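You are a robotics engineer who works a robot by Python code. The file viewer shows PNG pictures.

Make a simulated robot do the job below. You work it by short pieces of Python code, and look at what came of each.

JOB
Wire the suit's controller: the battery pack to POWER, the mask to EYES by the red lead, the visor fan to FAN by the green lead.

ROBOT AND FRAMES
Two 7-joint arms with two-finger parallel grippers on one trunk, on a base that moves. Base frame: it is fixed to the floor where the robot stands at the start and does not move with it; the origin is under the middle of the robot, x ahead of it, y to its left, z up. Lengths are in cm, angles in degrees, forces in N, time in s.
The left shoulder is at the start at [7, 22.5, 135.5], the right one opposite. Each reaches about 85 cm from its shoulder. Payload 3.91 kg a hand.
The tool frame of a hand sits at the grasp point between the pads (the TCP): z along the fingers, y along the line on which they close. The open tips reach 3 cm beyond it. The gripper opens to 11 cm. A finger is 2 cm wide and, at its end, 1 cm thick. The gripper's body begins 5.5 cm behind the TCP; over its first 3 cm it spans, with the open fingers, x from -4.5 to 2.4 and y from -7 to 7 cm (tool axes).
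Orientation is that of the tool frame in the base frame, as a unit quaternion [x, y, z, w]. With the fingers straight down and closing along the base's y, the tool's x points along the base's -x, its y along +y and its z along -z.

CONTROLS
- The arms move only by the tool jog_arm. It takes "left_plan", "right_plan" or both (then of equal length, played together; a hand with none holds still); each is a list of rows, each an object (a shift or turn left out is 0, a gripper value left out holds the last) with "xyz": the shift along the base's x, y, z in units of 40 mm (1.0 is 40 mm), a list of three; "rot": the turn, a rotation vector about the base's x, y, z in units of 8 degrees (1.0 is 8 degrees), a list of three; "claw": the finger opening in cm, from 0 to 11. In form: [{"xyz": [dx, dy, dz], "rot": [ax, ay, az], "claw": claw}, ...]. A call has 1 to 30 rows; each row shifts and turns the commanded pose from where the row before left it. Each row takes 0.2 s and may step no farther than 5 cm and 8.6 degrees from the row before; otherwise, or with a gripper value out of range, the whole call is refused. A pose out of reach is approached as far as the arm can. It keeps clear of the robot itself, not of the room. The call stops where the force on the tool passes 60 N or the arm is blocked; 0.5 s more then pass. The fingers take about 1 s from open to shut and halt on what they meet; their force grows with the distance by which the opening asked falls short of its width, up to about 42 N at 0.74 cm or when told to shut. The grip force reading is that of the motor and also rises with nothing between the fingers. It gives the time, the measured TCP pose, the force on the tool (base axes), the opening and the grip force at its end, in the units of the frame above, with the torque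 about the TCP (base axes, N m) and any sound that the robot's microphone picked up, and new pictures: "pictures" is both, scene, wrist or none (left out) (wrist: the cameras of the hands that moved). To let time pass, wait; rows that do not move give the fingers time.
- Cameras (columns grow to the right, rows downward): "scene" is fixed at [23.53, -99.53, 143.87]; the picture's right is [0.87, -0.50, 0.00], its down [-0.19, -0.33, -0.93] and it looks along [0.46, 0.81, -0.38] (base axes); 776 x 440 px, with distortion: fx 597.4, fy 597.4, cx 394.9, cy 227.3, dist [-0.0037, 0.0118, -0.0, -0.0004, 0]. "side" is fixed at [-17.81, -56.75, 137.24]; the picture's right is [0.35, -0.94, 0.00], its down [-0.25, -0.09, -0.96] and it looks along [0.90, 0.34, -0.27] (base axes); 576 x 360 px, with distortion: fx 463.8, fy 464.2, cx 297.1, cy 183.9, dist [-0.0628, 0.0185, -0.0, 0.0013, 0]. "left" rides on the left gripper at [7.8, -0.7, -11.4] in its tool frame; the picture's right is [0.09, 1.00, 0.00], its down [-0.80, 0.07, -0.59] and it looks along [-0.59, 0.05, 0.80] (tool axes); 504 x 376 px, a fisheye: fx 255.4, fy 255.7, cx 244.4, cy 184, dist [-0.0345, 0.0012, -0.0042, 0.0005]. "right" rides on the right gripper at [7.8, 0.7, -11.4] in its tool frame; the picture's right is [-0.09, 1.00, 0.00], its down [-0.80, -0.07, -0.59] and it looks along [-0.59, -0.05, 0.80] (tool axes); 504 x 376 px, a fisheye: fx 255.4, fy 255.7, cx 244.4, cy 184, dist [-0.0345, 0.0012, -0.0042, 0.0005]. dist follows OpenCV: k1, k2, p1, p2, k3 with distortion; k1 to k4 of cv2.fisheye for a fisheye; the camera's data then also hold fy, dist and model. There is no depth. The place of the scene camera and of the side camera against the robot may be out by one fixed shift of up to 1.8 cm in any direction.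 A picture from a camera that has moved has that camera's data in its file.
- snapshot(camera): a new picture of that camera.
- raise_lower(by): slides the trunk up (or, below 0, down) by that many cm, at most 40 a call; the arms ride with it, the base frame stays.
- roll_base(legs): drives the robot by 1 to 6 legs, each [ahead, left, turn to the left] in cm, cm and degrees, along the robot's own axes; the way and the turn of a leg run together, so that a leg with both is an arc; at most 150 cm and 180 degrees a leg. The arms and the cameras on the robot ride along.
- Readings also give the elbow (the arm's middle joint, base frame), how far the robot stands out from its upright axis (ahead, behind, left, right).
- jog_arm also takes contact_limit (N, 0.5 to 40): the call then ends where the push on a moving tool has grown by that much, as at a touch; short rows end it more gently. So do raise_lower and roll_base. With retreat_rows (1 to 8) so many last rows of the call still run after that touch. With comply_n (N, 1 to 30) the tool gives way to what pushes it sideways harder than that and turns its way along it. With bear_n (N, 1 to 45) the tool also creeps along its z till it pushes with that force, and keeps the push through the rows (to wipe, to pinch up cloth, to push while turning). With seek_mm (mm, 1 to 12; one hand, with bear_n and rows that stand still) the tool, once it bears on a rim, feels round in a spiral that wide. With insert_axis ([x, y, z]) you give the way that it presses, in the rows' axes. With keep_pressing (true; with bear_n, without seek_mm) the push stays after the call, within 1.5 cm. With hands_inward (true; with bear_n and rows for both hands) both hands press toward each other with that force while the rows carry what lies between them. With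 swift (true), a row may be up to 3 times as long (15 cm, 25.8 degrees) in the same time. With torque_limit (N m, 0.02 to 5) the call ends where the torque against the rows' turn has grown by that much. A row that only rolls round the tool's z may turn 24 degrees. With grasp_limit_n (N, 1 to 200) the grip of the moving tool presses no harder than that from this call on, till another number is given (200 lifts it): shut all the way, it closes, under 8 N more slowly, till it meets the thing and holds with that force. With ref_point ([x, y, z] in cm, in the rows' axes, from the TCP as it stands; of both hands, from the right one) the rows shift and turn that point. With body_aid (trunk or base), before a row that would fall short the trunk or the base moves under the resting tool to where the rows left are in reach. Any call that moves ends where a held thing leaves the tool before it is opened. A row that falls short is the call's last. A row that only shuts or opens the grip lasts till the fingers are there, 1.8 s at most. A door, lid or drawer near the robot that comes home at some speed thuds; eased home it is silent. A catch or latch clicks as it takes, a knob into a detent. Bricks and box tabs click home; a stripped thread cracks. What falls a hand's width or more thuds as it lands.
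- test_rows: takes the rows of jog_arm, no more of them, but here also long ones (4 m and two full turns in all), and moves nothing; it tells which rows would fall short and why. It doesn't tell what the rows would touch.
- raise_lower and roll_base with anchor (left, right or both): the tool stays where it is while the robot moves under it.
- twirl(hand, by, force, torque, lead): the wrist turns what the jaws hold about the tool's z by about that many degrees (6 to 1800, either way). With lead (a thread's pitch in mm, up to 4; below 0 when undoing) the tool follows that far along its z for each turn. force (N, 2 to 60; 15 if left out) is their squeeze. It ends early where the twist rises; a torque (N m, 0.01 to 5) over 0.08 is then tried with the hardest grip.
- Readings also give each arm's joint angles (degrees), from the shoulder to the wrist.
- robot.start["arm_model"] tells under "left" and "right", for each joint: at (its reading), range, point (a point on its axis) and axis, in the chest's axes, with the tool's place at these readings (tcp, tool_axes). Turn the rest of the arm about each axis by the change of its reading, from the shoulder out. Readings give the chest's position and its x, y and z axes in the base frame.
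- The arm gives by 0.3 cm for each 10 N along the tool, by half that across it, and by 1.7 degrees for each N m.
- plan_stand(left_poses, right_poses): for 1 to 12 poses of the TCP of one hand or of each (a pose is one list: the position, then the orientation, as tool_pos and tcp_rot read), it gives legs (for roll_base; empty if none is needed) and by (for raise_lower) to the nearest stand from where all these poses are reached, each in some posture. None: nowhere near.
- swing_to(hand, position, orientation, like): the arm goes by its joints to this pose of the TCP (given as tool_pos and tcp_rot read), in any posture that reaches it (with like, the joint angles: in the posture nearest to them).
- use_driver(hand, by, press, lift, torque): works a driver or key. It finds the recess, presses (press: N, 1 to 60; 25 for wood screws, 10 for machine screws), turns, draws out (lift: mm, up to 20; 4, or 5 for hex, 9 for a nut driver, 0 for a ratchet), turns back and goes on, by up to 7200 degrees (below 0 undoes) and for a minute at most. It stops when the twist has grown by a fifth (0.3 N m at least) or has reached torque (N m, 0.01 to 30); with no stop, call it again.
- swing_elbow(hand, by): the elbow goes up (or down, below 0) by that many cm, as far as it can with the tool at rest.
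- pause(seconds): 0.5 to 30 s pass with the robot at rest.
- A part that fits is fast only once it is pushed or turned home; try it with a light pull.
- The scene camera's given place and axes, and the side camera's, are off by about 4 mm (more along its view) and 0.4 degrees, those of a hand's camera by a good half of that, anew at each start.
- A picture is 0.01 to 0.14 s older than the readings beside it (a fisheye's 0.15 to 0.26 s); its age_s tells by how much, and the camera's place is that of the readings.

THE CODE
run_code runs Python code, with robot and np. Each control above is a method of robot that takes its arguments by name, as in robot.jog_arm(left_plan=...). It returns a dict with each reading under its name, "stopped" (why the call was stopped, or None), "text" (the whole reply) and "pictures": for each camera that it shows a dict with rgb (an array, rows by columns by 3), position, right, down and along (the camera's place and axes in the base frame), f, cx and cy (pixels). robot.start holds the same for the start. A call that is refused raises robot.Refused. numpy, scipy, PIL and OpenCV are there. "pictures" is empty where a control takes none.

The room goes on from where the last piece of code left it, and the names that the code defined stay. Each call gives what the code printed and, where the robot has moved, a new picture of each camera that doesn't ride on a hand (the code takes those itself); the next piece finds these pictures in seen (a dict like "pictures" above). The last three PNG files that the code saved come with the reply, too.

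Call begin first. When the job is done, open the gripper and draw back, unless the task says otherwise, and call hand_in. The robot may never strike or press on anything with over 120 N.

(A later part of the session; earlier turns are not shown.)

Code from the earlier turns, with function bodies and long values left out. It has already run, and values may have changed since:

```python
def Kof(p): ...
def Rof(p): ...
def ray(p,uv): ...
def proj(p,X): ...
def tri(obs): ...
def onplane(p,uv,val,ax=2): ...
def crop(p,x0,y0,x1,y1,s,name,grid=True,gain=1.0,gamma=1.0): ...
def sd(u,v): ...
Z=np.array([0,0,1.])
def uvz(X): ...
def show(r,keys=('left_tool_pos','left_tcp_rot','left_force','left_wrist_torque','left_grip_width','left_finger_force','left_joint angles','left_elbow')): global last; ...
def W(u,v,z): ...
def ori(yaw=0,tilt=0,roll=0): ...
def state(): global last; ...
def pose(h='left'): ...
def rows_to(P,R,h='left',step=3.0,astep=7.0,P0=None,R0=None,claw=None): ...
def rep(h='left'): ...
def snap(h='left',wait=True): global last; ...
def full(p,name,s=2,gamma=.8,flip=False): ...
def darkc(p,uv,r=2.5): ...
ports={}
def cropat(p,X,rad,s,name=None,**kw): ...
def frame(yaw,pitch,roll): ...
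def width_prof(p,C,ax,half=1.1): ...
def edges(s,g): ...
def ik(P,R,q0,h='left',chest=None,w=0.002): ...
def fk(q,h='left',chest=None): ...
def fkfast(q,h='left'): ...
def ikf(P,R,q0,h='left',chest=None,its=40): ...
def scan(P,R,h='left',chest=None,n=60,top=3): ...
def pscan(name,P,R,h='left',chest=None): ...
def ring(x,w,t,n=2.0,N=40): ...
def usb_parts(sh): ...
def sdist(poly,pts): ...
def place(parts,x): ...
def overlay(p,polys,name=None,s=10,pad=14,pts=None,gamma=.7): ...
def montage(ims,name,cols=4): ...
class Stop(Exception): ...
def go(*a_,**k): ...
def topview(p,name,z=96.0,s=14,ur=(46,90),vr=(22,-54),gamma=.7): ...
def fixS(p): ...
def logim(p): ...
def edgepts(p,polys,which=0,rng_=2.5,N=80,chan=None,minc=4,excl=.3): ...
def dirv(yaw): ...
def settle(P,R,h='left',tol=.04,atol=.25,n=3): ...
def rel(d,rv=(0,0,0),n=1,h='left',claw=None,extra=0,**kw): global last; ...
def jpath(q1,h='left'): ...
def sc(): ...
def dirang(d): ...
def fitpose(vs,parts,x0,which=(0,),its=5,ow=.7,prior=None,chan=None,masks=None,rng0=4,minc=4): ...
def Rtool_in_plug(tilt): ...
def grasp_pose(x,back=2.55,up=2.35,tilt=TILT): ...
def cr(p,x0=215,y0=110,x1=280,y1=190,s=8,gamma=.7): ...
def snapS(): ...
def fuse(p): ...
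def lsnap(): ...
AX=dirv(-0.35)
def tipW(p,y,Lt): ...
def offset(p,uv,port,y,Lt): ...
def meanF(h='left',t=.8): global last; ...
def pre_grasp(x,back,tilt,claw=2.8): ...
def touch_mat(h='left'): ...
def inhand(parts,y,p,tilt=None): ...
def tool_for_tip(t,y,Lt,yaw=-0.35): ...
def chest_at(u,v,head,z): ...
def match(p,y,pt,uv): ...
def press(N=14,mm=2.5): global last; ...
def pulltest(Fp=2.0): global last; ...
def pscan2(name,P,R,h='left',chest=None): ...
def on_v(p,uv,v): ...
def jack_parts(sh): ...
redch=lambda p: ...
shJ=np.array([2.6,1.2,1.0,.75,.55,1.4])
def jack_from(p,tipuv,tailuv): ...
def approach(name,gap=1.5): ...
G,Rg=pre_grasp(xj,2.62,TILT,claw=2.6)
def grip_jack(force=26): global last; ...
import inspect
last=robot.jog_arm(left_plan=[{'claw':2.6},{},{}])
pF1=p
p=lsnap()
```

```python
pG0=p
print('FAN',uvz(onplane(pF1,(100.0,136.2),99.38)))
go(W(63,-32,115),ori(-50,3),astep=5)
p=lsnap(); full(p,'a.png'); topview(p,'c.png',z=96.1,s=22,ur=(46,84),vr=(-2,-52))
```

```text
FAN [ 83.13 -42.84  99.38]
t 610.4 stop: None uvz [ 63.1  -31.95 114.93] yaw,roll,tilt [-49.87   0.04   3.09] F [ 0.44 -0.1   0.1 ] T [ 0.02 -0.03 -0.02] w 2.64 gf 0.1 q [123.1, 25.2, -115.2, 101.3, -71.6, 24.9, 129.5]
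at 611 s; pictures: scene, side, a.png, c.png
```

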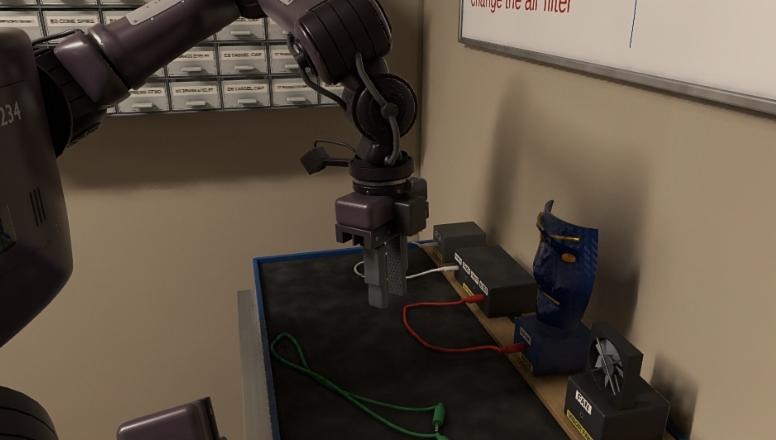

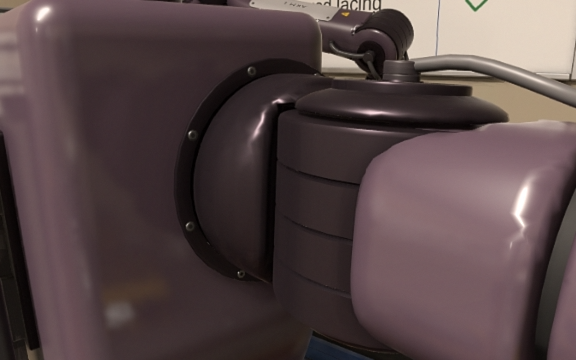

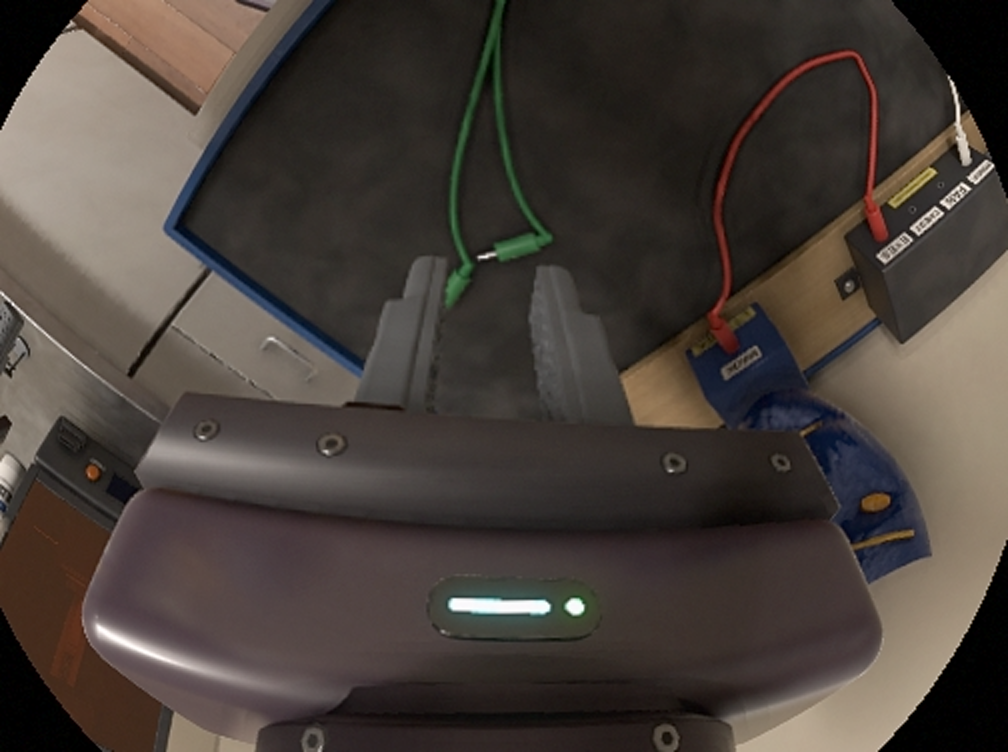

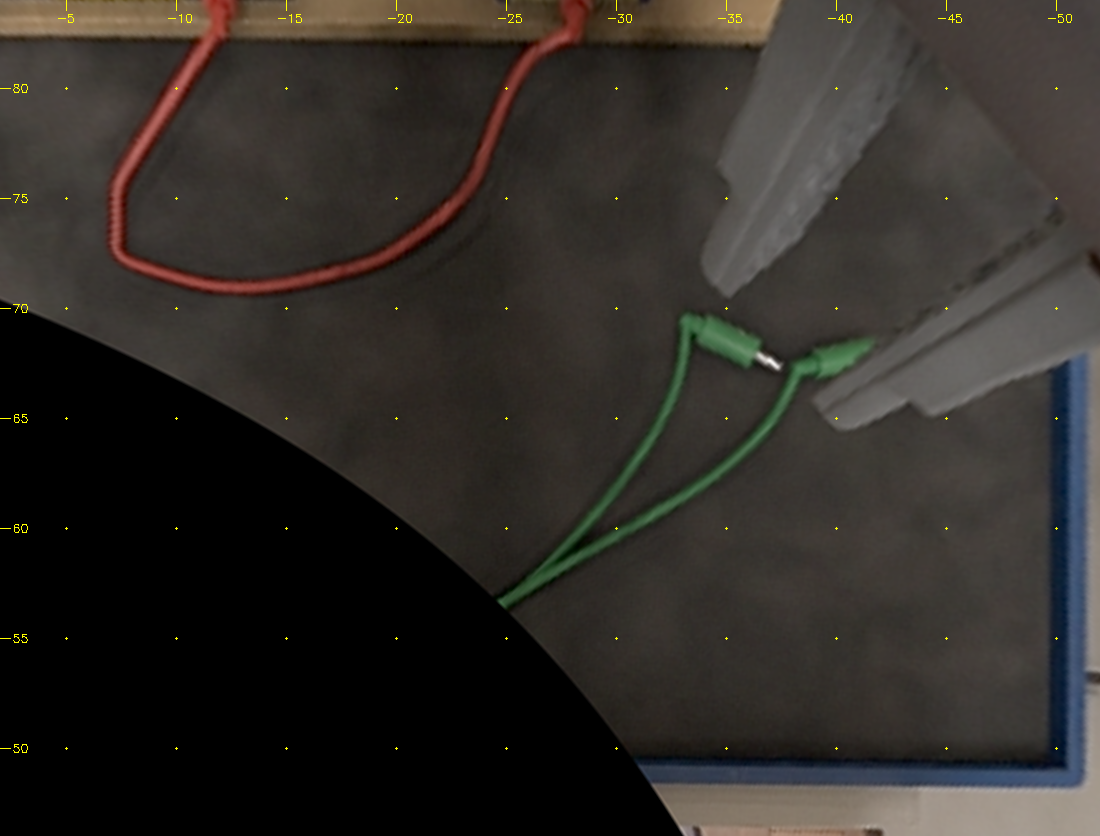

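```python
ports['FAN']=W(83.2,-42.85,99.38)
go(W(57,-23,112),ori(-60,0),astep=5)
p=lsnap(); full(p,'a.png'); topview(p,'c.png',z=96.1,s=26,ur=(46,76),vr=(-6,-46))
s=sc();crop(s,260,320,460,440,6,'b.png',gamma=.7)
```

```text
t 612.2 stop: None uvz [ 57.1  -23.07 112.06] yaw,roll,tilt [-60.01   0.09  -0.07] F [-0.22  0.46 -0.1 ] T [ 0.   -0.01  0.  ] w 2.64 gf 0.1 q [126.4, 41.2, -118.8, 122.3, -72.8, 20.5, 122.3]
at 613 s; pictures: scene, side, a.png, c.png, b.png
```

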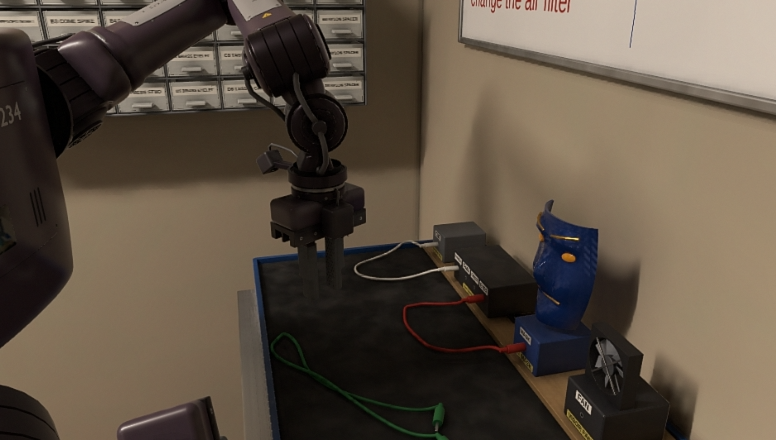

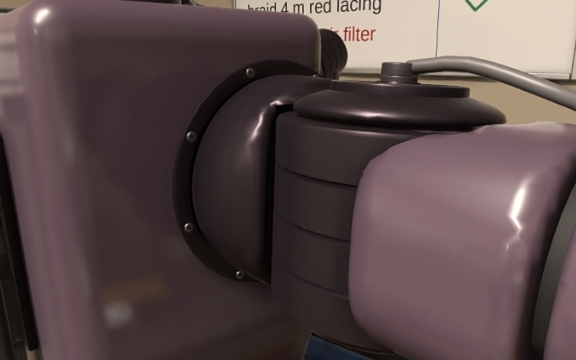

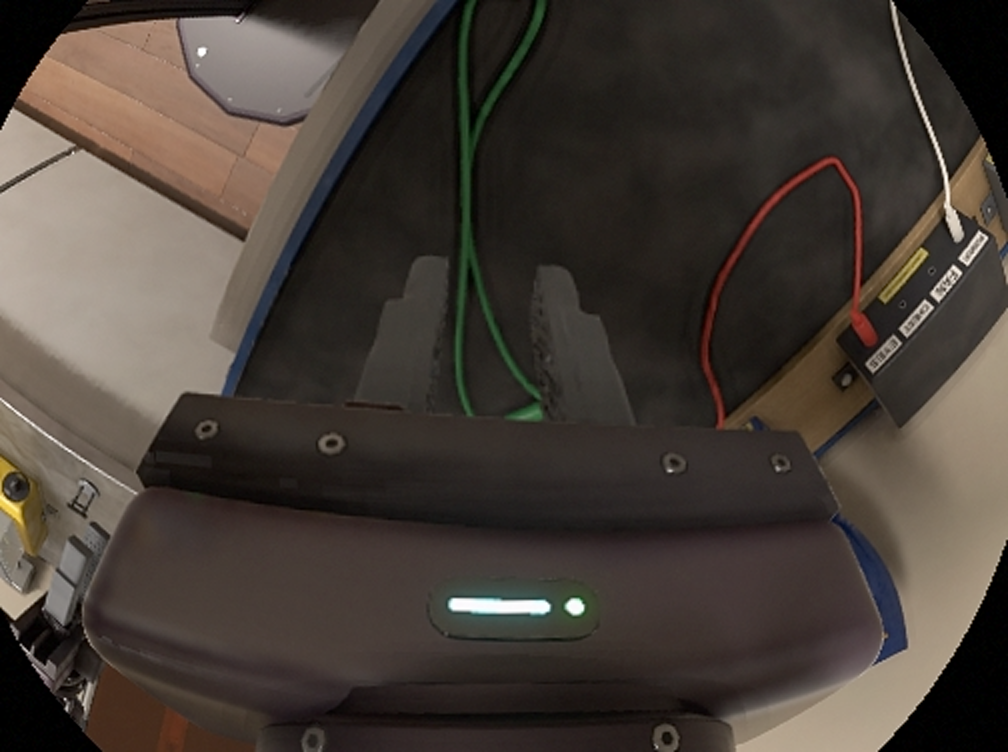

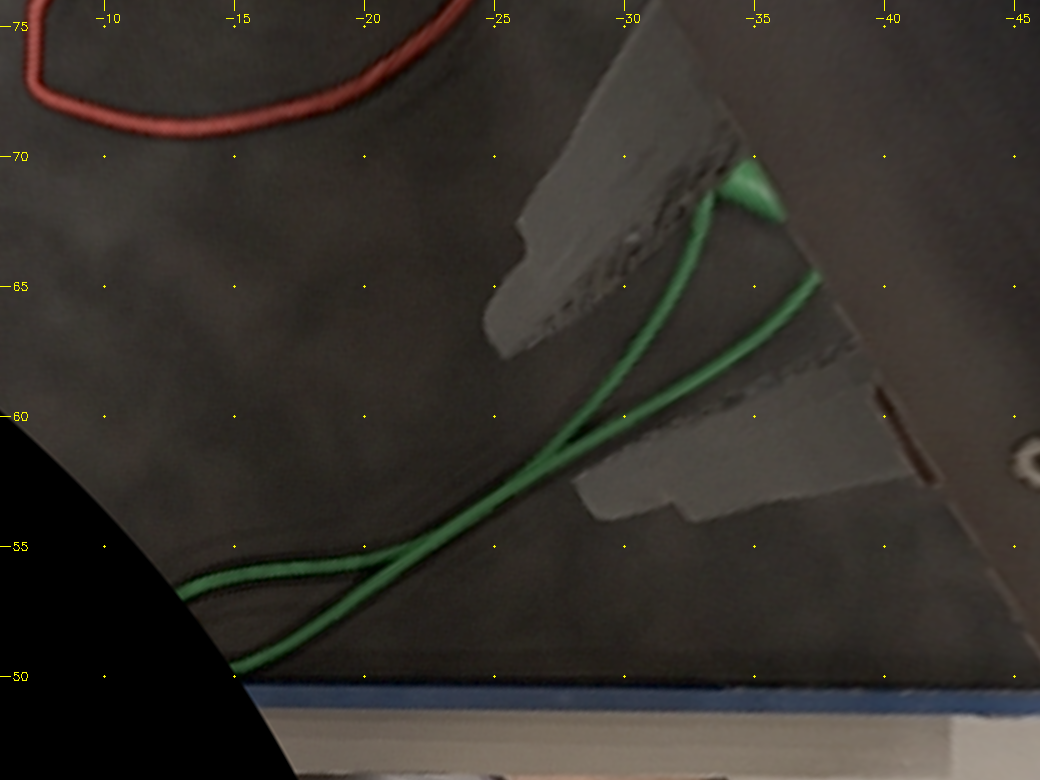

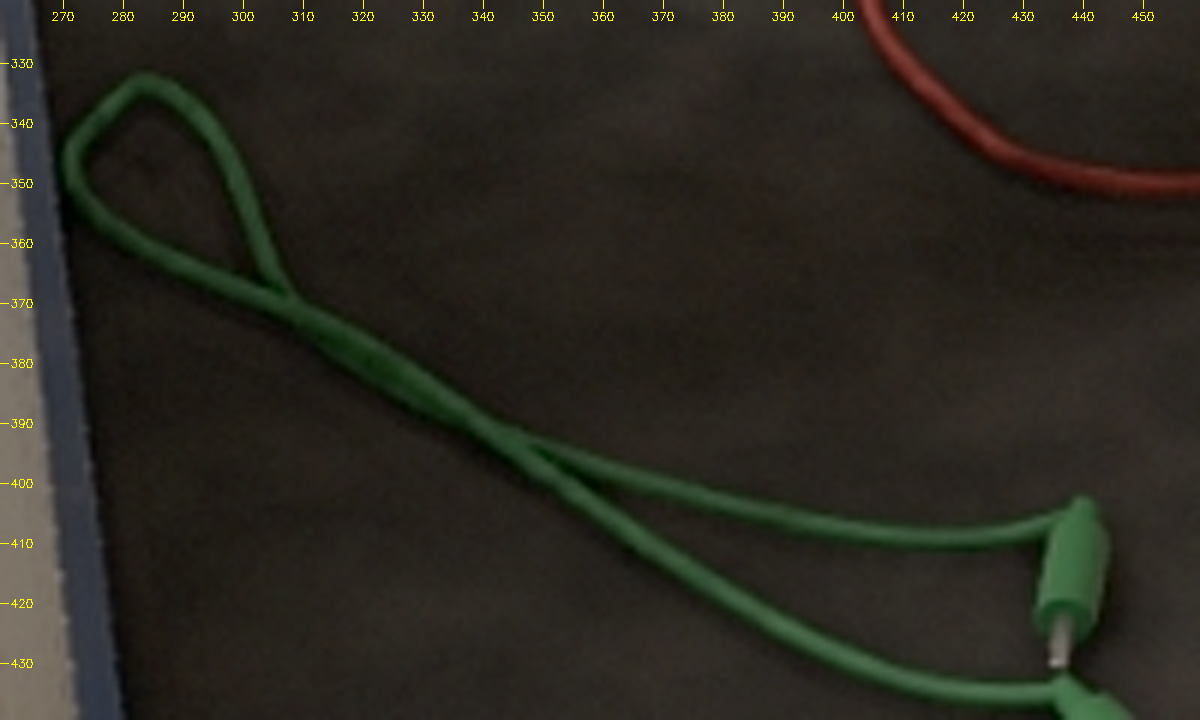

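```python
xj=jack_from(pG0,(232.5,87.3),(285,73.5));print(xj)
TILT=18
G=W(xj[0],xj[1],104)-2.35*dirv(xj[3])
go(G+Z*4,ori(xj[3],TILT),astep=5)
go(G,ori(xj[3],TILT),step=1.5)
p=lsnap(); crop(p,190,60,300,200,7,'a.png',gamma=.7)
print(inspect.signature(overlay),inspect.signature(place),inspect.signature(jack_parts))
```

```text
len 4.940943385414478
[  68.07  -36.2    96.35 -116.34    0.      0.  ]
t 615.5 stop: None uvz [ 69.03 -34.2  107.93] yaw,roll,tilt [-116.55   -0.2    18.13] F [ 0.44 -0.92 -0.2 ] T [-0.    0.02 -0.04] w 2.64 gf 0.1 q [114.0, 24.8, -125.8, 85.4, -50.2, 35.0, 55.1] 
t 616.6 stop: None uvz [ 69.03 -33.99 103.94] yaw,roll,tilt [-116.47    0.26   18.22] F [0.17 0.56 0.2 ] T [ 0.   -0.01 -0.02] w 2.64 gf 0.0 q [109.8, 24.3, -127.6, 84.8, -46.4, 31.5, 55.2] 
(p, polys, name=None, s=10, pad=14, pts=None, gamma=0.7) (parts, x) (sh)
at 617 s; pictures: scene, side, a.png
```

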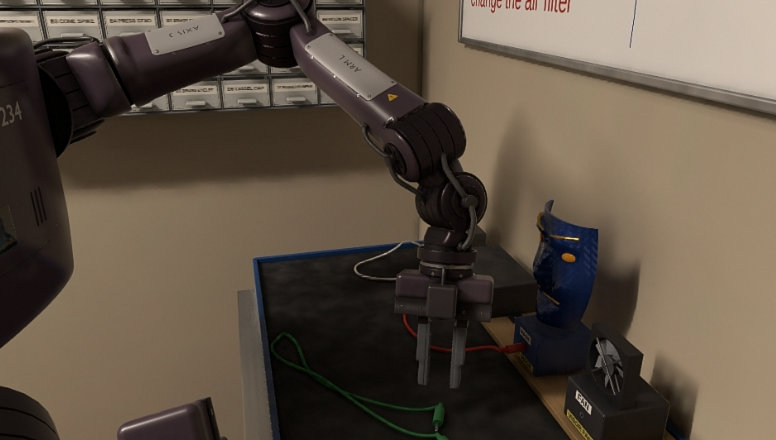

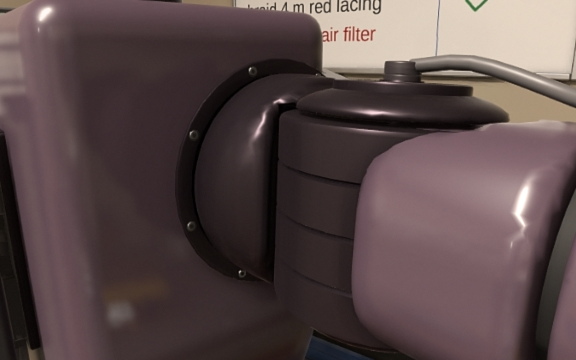

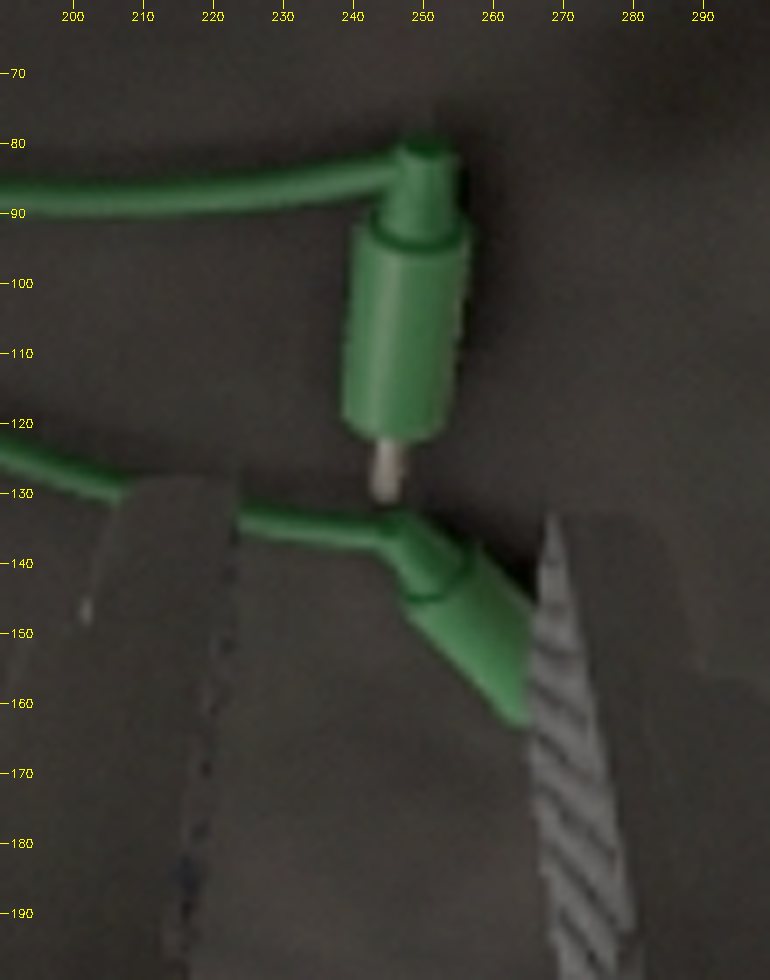

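```python
xj=jack_from(p,(244.6,130.0),(250.4,82.5));print(xj)
overlay(p,place(jack_parts(shJ),xj),'b.png')
last=robot.jog_arm(left_plan=[{'claw':2.3}],grasp_limit_n=200)
G=W(xj[0],xj[1],100.6)-2.35*dirv(xj[3]);Rg=ori(xj[3],TILT)
go(G,Rg,step=1.0)
p=lsnap(); overlay(p,place(jack_parts(shJ),xj),'a.png',pad=30)
```

```text
len 4.752970351589056
[  68.26  -36.09   96.35 -116.3     0.      0.  ]
Traceback (most recent call last):
  File "code112", line 2, in <module>
    overlay(p,place(jack_parts(shJ),xj),'b.png')
    ~~~~~~~^^^^^^^^^^^^^^^^^^^^^^^^^^^^^^^^^^^^^
  File "code16", line 28, in overlay
    al=np.vstack(polys);x0,y0=np.maximum(np.floor(al.min(0)-pad).astype(int),0);x1,y1=np.ceil(al.max(0)+pad).astype(int)
                        ^^^^^
ValueError: too many values to unpack (expected 2)
at 617 s; pictures: none, as the robot has not moved
```

```python
def ovj(p,x,name,pad=20,s=9):
    overlay(p,[proj(p,q) for q in place(jack_parts(shJ),x)],name,pad=pad,s=s)
ovj(p,xj,'b.png')
last=robot.jog_arm(left_plan=[{'claw':2.3}],grasp_limit_n=200)
G=W(xj[0],xj[1],100.6)-2.35*dirv(xj[3]);Rg=ori(xj[3],TILT)
go(G,Rg,step=1.0)
p=lsnap(); ovj(p,xj,'a.png',pad=28)
```

```text
t 619.0 stop: None uvz [ 69.29 -34.22 100.74] yaw,roll,tilt [-116.13    0.09   17.91] F [ 0.63 -0.05  0.3 ] T [0.01 0.02 0.02] w 2.36 gf 0.1 q [104.5, 23.6, -126.3, 81.8, -46.4, 28.6, 53.3]
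at 620 s; pictures: scene, side, b.png, a.png
```

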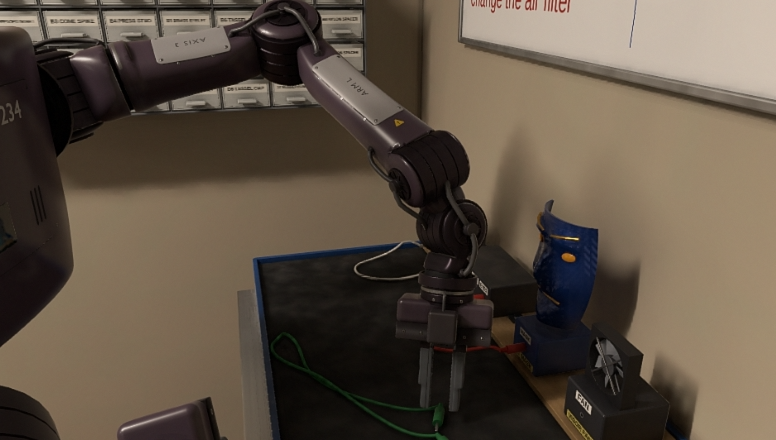

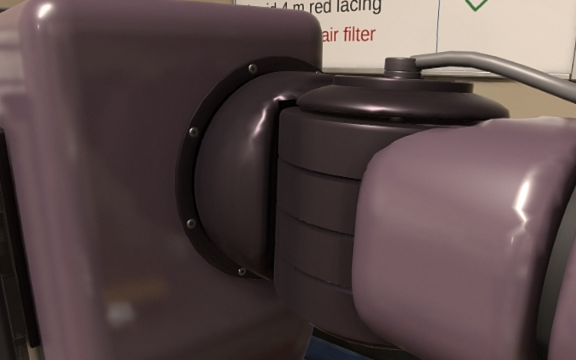

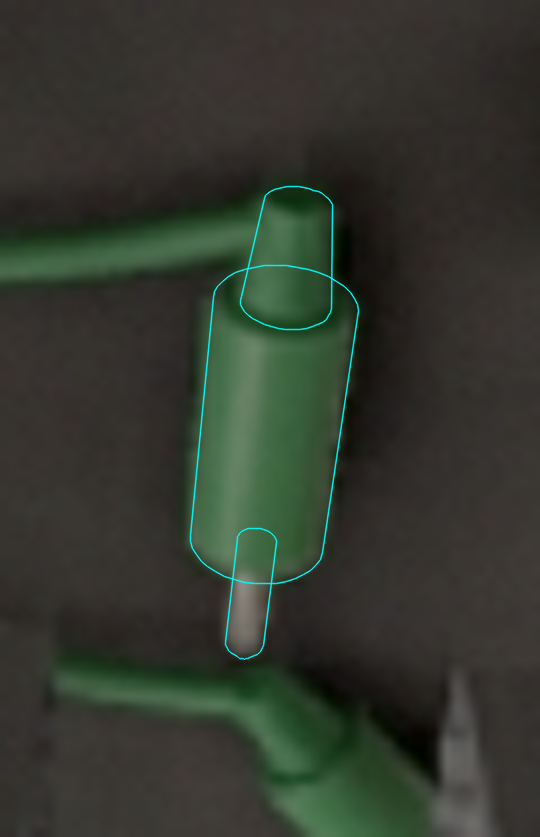

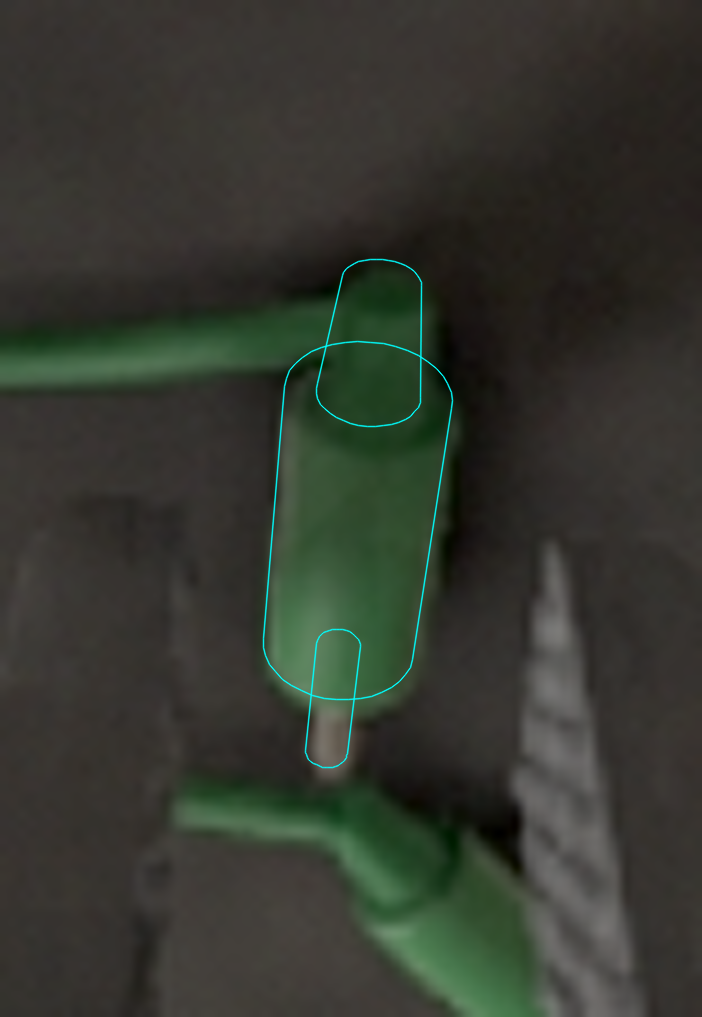

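```python
p,y=grip_jack();print(y)
```

```text
t 622.6 stop: stopped in row 13 (left hand): the force on the tool changed by as much as was asked; the commanded pose now lies on the row's line, as far along as the tool got uvz [ 69.29 -34.18  99.19] yaw,roll,tilt [-116.67   -0.03   17.81] F [ 0.12 -0.07 -0.4 ] T [-0.01 -0.   -0.03] w 2.36 gf 0.0 q [102.6, 22.9, -126.6, 80.5, -45.6, 28.0, 52.3] 
[-0.03  0.23  0.03]
t 625.3 stop: None uvz [ 69.24 -34.17  99.23] yaw,roll,tilt [-116.61    0.37   17.75] F [ 0.68 -0.24  0.6 ] T [ 0.02 -0.04  0.  ] w 1.1 gf 14.7 q [102.8, 23.0, -126.5, 80.9, -45.6, 27.5, 52.4] 
t 626.4 stop: None uvz [ 69.19 -34.23  99.59] yaw,roll,tilt [-116.46    0.35   17.76] F [-0.24  0.14 -0.8 ] T [-0.01  0.01 -0.01] w 1.1 gf 15.3 q [103.2, 23.2, -126.3, 81.2, -45.9, 27.6, 52.5] 
[ 0.01 -0.18 -0.19]
t 631.5 stop: None uvz [ 69.14 -34.29  99.65] yaw,roll,tilt [-116.41   -0.02   17.71] F [ 0.14  1.07 -0.1 ] T [ 0.02 -0.    0.05] w 1.07 gf 24.9 q [103.0, 23.1, -126.2, 80.8, -46.4, 28.1, 52.4] 
[ 2.25  0.   -2.85  0.    0.    0.  ]
at 631 s; pictures: scene, side, a.png
```

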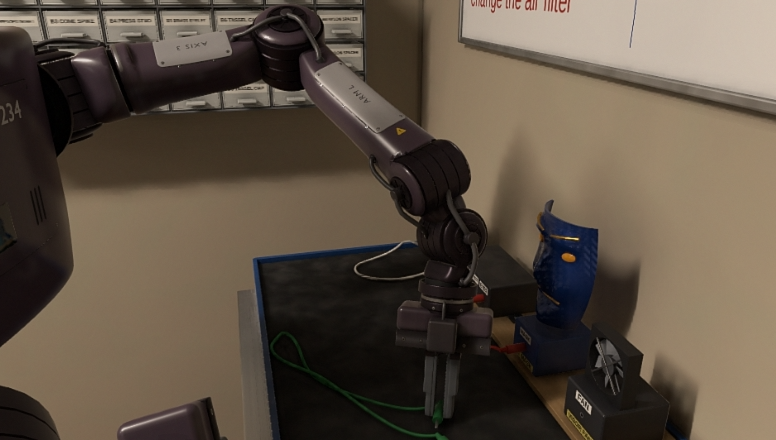

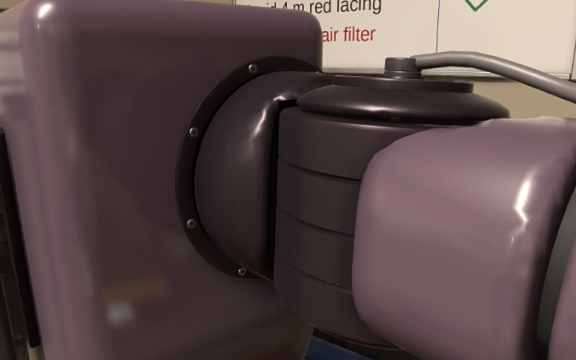

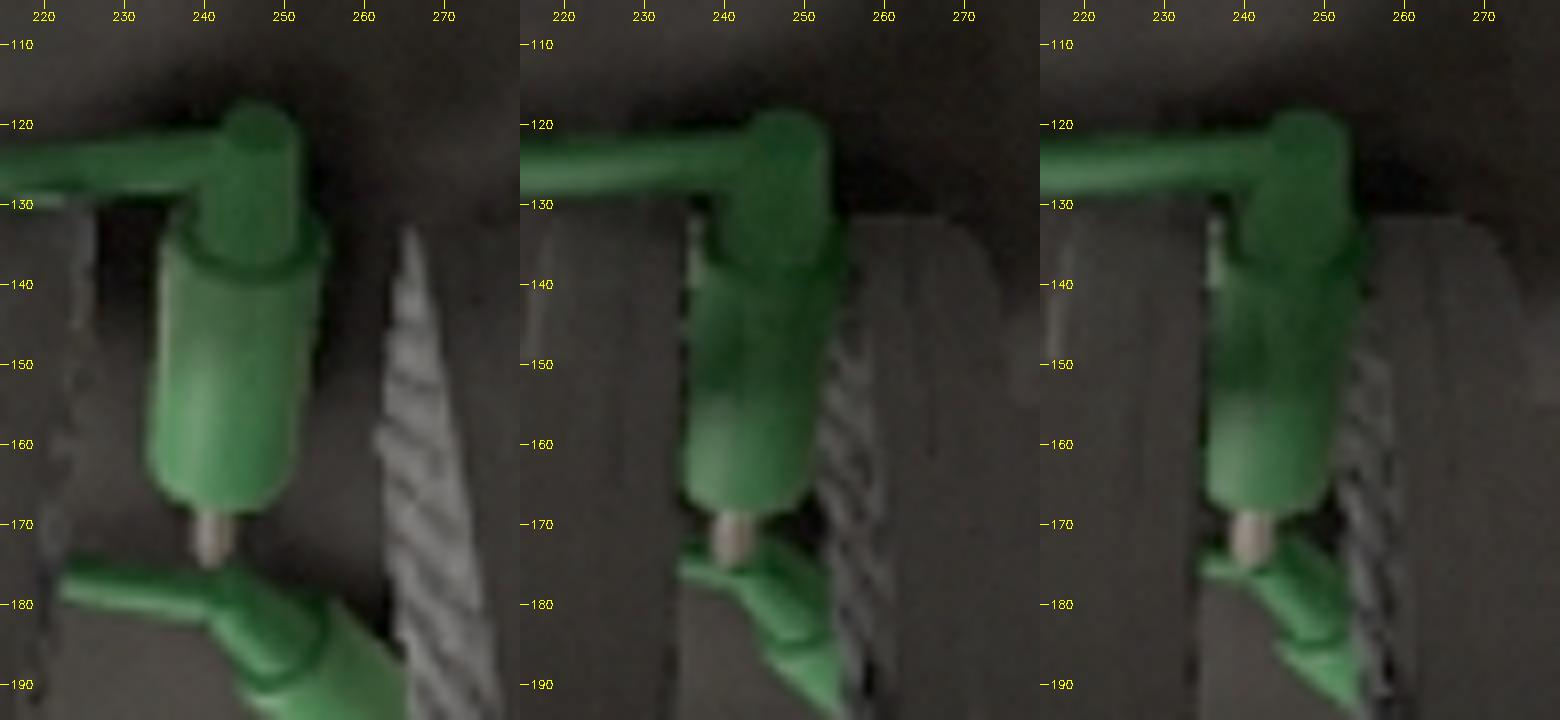

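```python
yIn=match(p,[2.25,0,-2.85,0,0,0],[1.4,0,0],(241.0,173.6));print(yIn)
rel(Z*3,n=6)
go(W(68,-29,103),ori(-65,TILT),step=.8,astep=5)
go(W(68,-20,103.5),ori(-20,TILT),step=.8,astep=5)
p=lsnap(); full(p,'a.png')
```

```text
[ 2.21 -0.01 -2.85  0.    0.    0.  ]
t 633.1 stop: None uvz [ 69.22 -34.17 102.63] yaw,roll,tilt [-116.41   -0.02   17.71] F [-0.29  0.75  0.4 ] T [0. 0. 0.] w 1.07 gf 25.4 q [106.2, 24.1, -124.8, 82.4, -49.0, 29.8, 52.7] 
t 635.7 stop: None uvz [ 68.11 -28.9  102.89] yaw,roll,tilt [-64.88   0.41  18.17] F [ 0.82  0.   -0.4 ] T [-0.01 -0.04  0.02] w 1.07 gf 25.1 q [105.2, 41.3, -117.6, 103.1, -52.5, 3.1, 101.9] 
t 638.8 stop: None uvz [ 67.84 -19.99 103.6 ] yaw,roll,tilt [-20.34  -0.06  17.98] F [-0.44  0.51 -1.2 ] T [ 0.03 -0.07  0.01] w 1.07 gf 24.8 q [107.1, 52.3, -117.1, 112.9, -62.7, -10.2, 142.9]
at 639 s; pictures: scene, side, a.png
```

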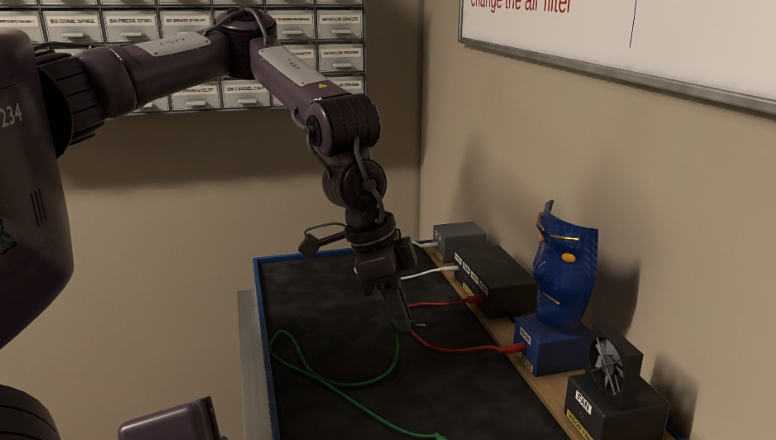

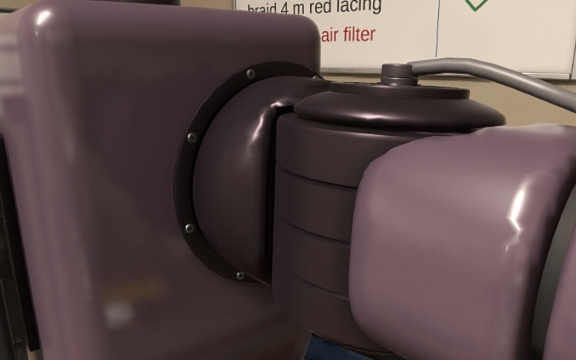

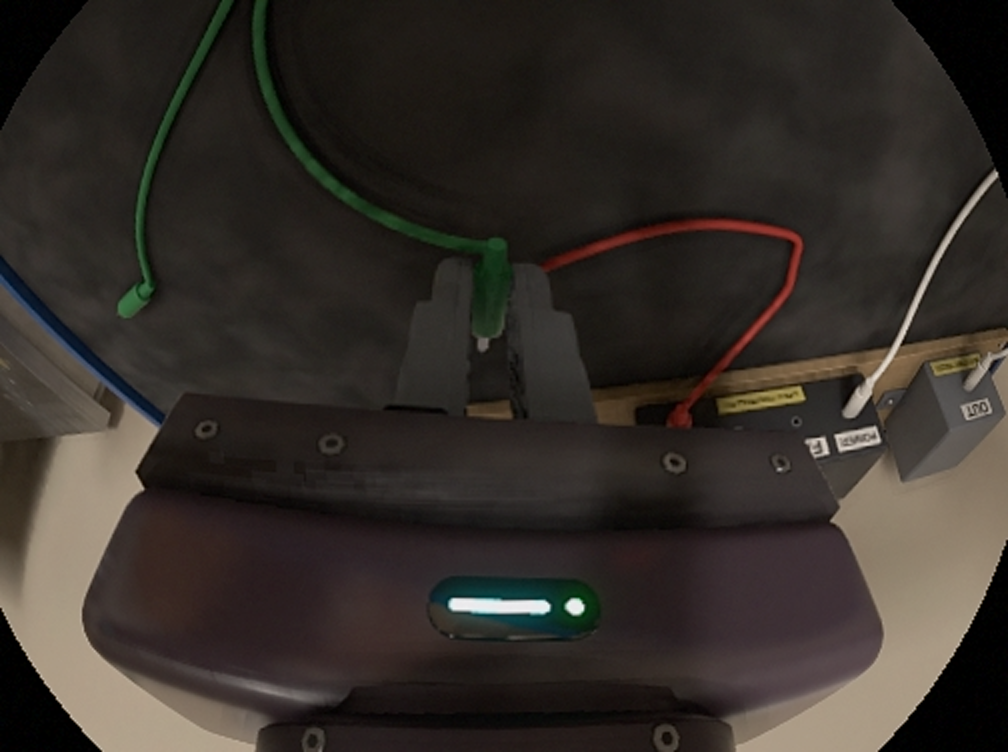

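```python
go(W(70,-8,104),ori(-2,TILT),step=.8,astep=4)
print(meanF())
p=approach('CFAN'); print(meanF()); full(p,'a.png'); crop(p,205,110,285,215,10,'b.png',gamma=.6)
```

```text
t 643.1 stop: None uvz [ 70.15  -8.24 104.08] yaw,roll,tilt [-1.93 -0.33 18.06] F [-0.29  0.75 -0.4 ] T [0. 0. 0.] w 1.07 gf 25.1 q [108.6, 68.6, -117.8, 111.1, -66.9, -12.1, 143.4] 
[ 0.07 -0.23 -0.56]
t 645.7 stop: None uvz [ 75.95  -6.25 102.58] yaw,roll,tilt [-0.21  0.2  17.95] F [-0.17  0.27 -0.8 ] T [0.01 0.02 0.05] w 1.07 gf 25.2 q [104.7, 63.2, -118.0, 96.8, -62.3, -8.6, 136.9] 
t 647.0 stop: None uvz [ 78.15  -6.29 102.36] yaw,roll,tilt [-0.21  0.2  17.95] F [-0.2   0.36 -0.1 ] T [-0.04  0.01  0.  ] w 1.07 gf 25.3 q [103.7, 60.0, -117.1, 91.0, -62.0, -6.4, 134.9] 
predicted port px [[238.39 184.45]]
[-0.21  0.11  0.04]
at 648 s; pictures: scene, side, a.png, b.png
```

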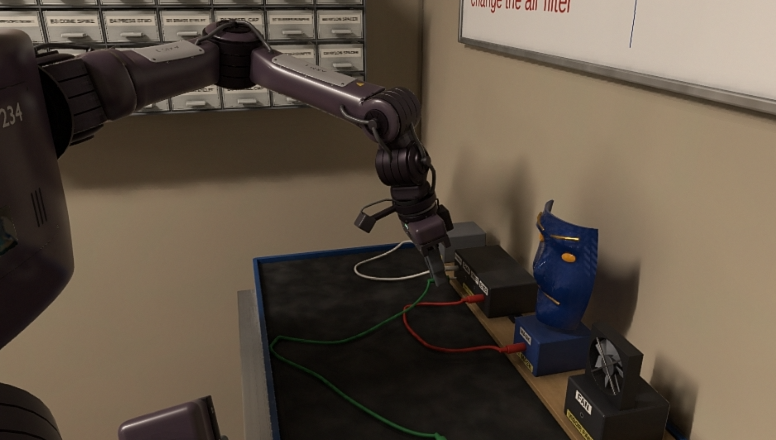

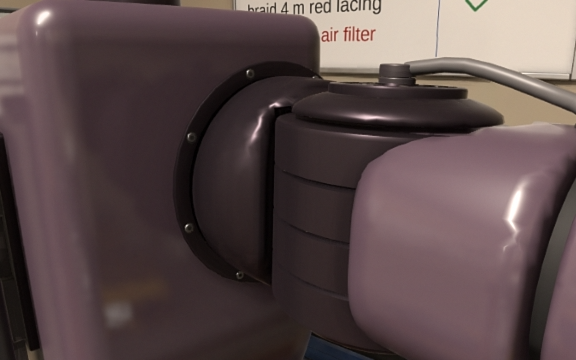

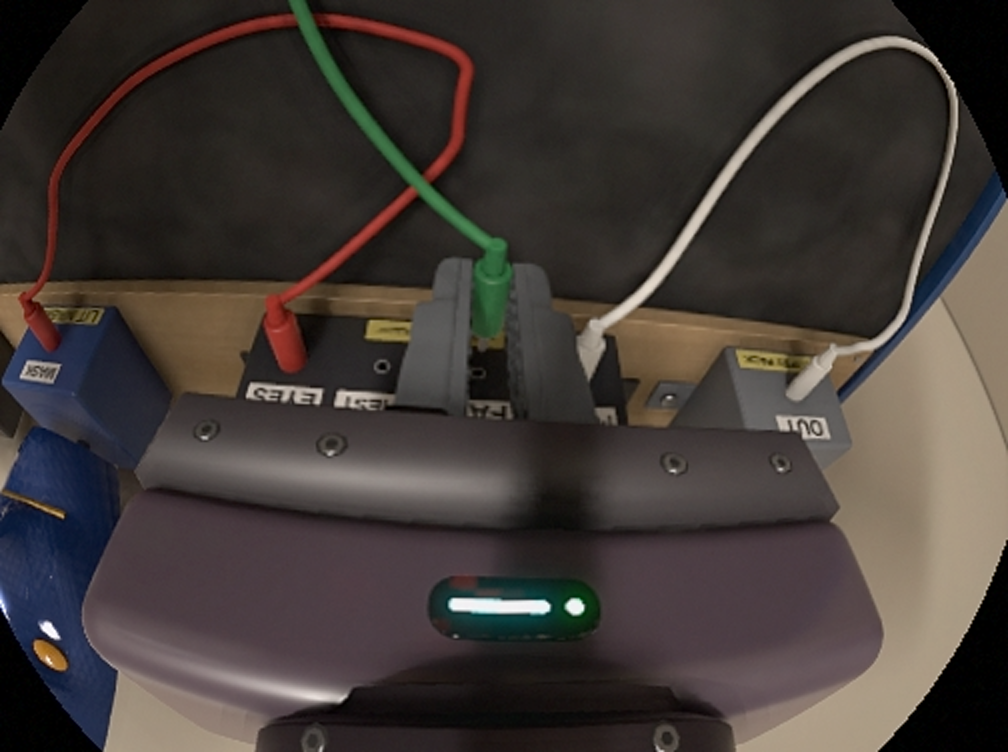

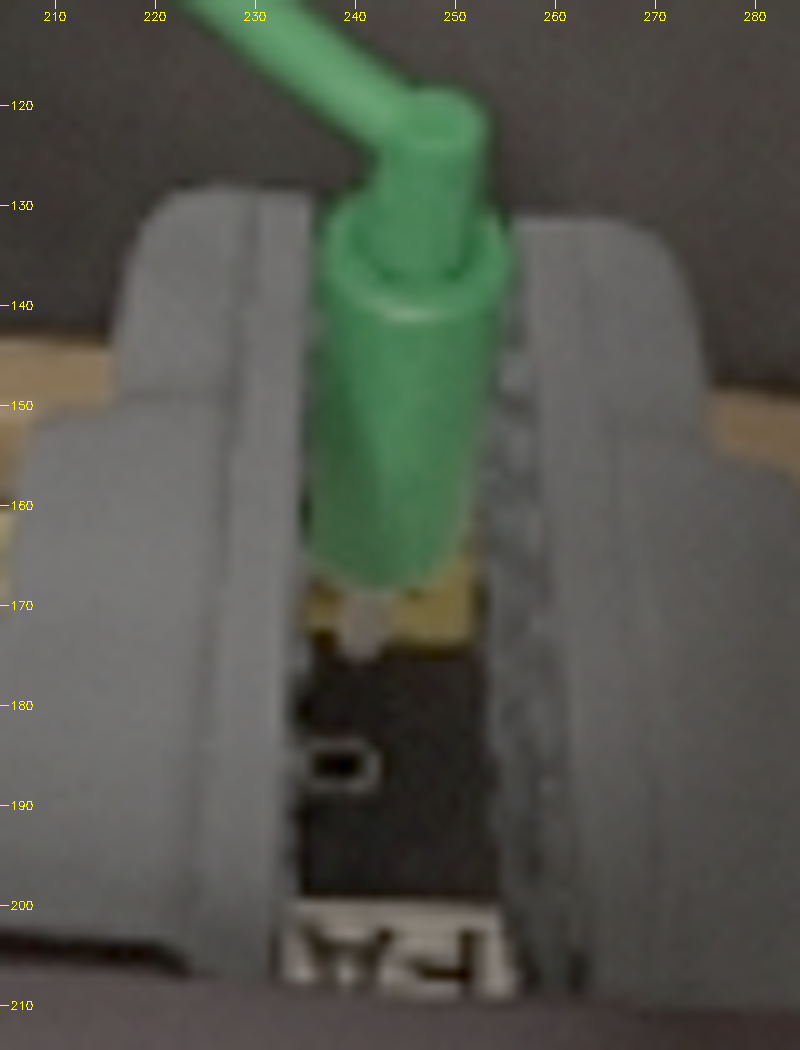

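```python
e=offset(p,(238.5,185.9),ports['CFAN'],yIn,1.4)
rel(e-AX*.6,n=4,extra=2)
p=lsnap();print(proj(p,ports['CFAN']));crop(p,220,150,265,200,18,'b.png',gamma=.55)
```

```text
port-tip: ahead 1.61 left -0.08 up -0.04  port seen [83.42 -6.36 99.5 ]
t 649.5 stop: None uvz [ 79.25  -6.43 102.33] yaw,roll,tilt [-0.43  0.23 17.95] F [ 0.65  0.27 -0.1 ] T [0.02 0.   0.  ] w 1.07 gf 24.7 q [103.1, 58.3, -116.7, 88.2, -61.7, -5.5, 134.2] 
[[240.84 177.11]]
at 650 s; pictures: scene, side, b.png
```

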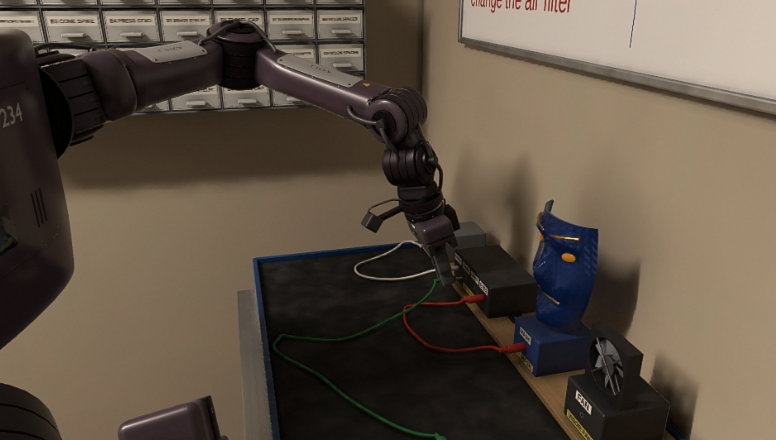

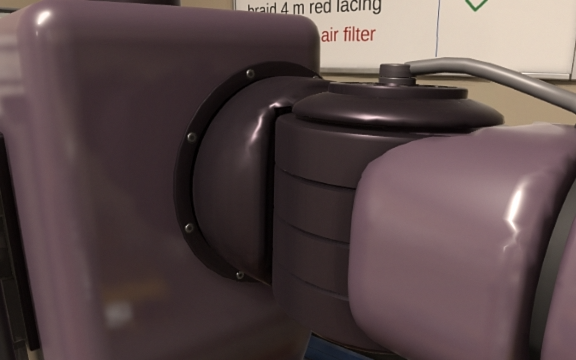

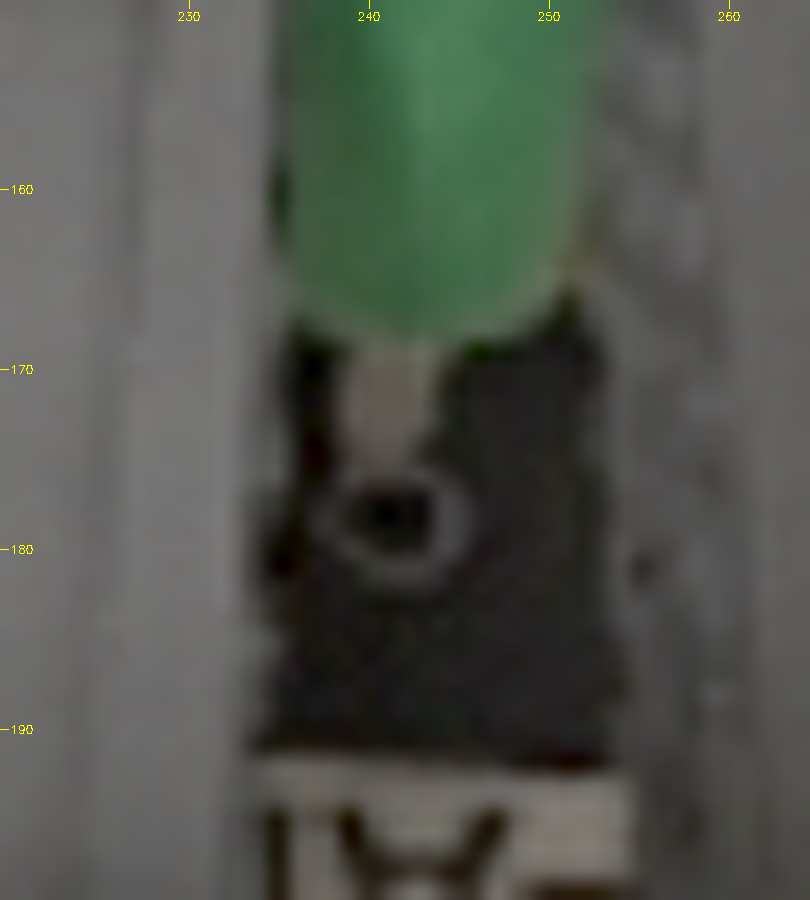

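```python
e=offset(p,(241.3,178.3),ports['CFAN'],yIn,1.4)
rel(e-AX*(e@AX),n=1,extra=2)
P0=pose()[0]
rel(AX*1.2,n=16,contact_limit=3);print('advance',(pose()[0]-P0)@AX,meanF())
p=lsnap();crop(p,220,150,265,200,18,'b.png',gamma=.55)
```

```text
port-tip: ahead 0.60 left 0.06 up -0.03  port seen [83.42 -6.33 99.47]
t 650.7 stop: None uvz [ 79.23  -6.38 102.3 ] yaw,roll,tilt [-0.32  0.22 17.95] F [-0.77 -1.02  0.1 ] T [-0.04  0.01  0.02] w 1.07 gf 25.2 q [103.0, 58.3, -116.8, 88.0, -61.6, -5.5, 134.0] 
t 654.3 stop: None uvz [ 80.32  -6.48 102.12] yaw,roll,tilt [-0.32  0.2  17.84] F [-3.2   0.01 -0.7 ] T [0.01 0.09 0.05] w 1.07 gf 24.5 q [102.3, 56.6, -116.5, 84.9, -61.4, -4.3, 133.0] 
advance 1.090091581577038 [-2.37  0.05 -0.71]
at 656 s; pictures: scene, side, b.png
```

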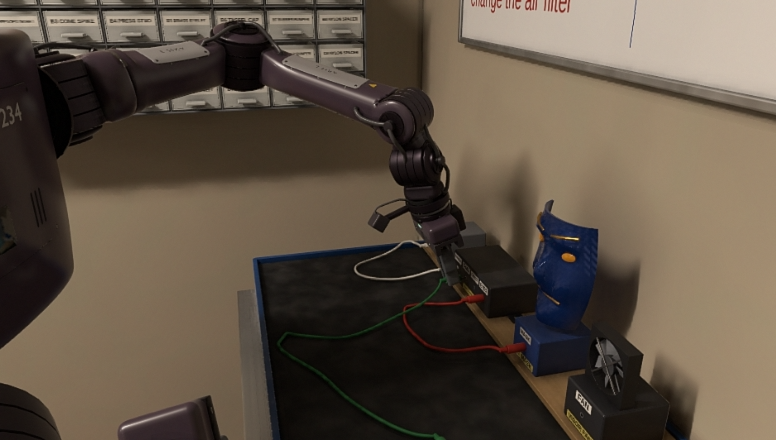

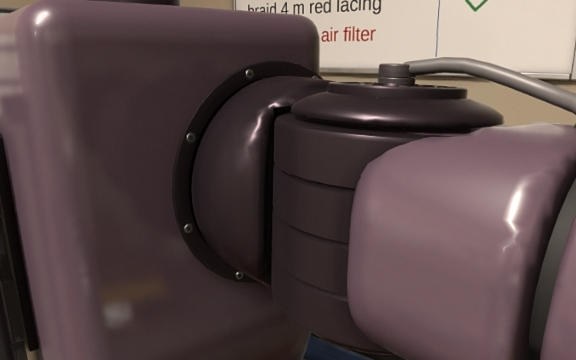

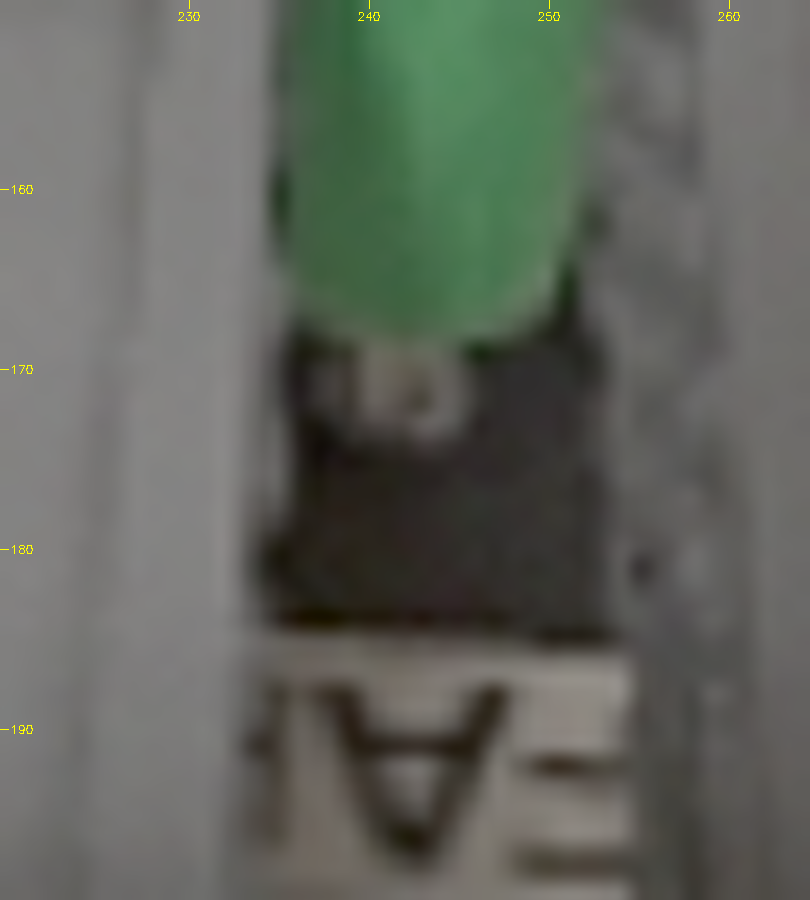

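```python
press(14,2);print(meanF())
if 'snap' in str(last.get('text')) or True:
    p=lsnap(); crop(p,190,100,300,220,8,'a.png',gamma=.7)
```

```text
t 659.6 stop: stopped in row 5 (left hand): it sank and bears again, or is held from two sides; the commanded pose is now the measured one uvz [ 81.34  -6.28 102.34] yaw,roll,tilt [-0.57 -0.92 16.12] F [-5.65  0.31  1.4 ] T [-0.    0.08  0.01] w 1.07 gf 25.0 q [101.3, 54.5, -115.7, 79.9, -61.9, -0.5, 130.7] SOUND ['snap']
['left_mean force: [-6.41, 1.13, -0.01]', 'the left tool went since the first touch: [0.67, -0.12, 0.08]', 'heard: snap']
advance 1.01 left 0.20 up 0.22
[-5.32 -0.67  0.61]
at 661 s; pictures: scene, side, a.png
```

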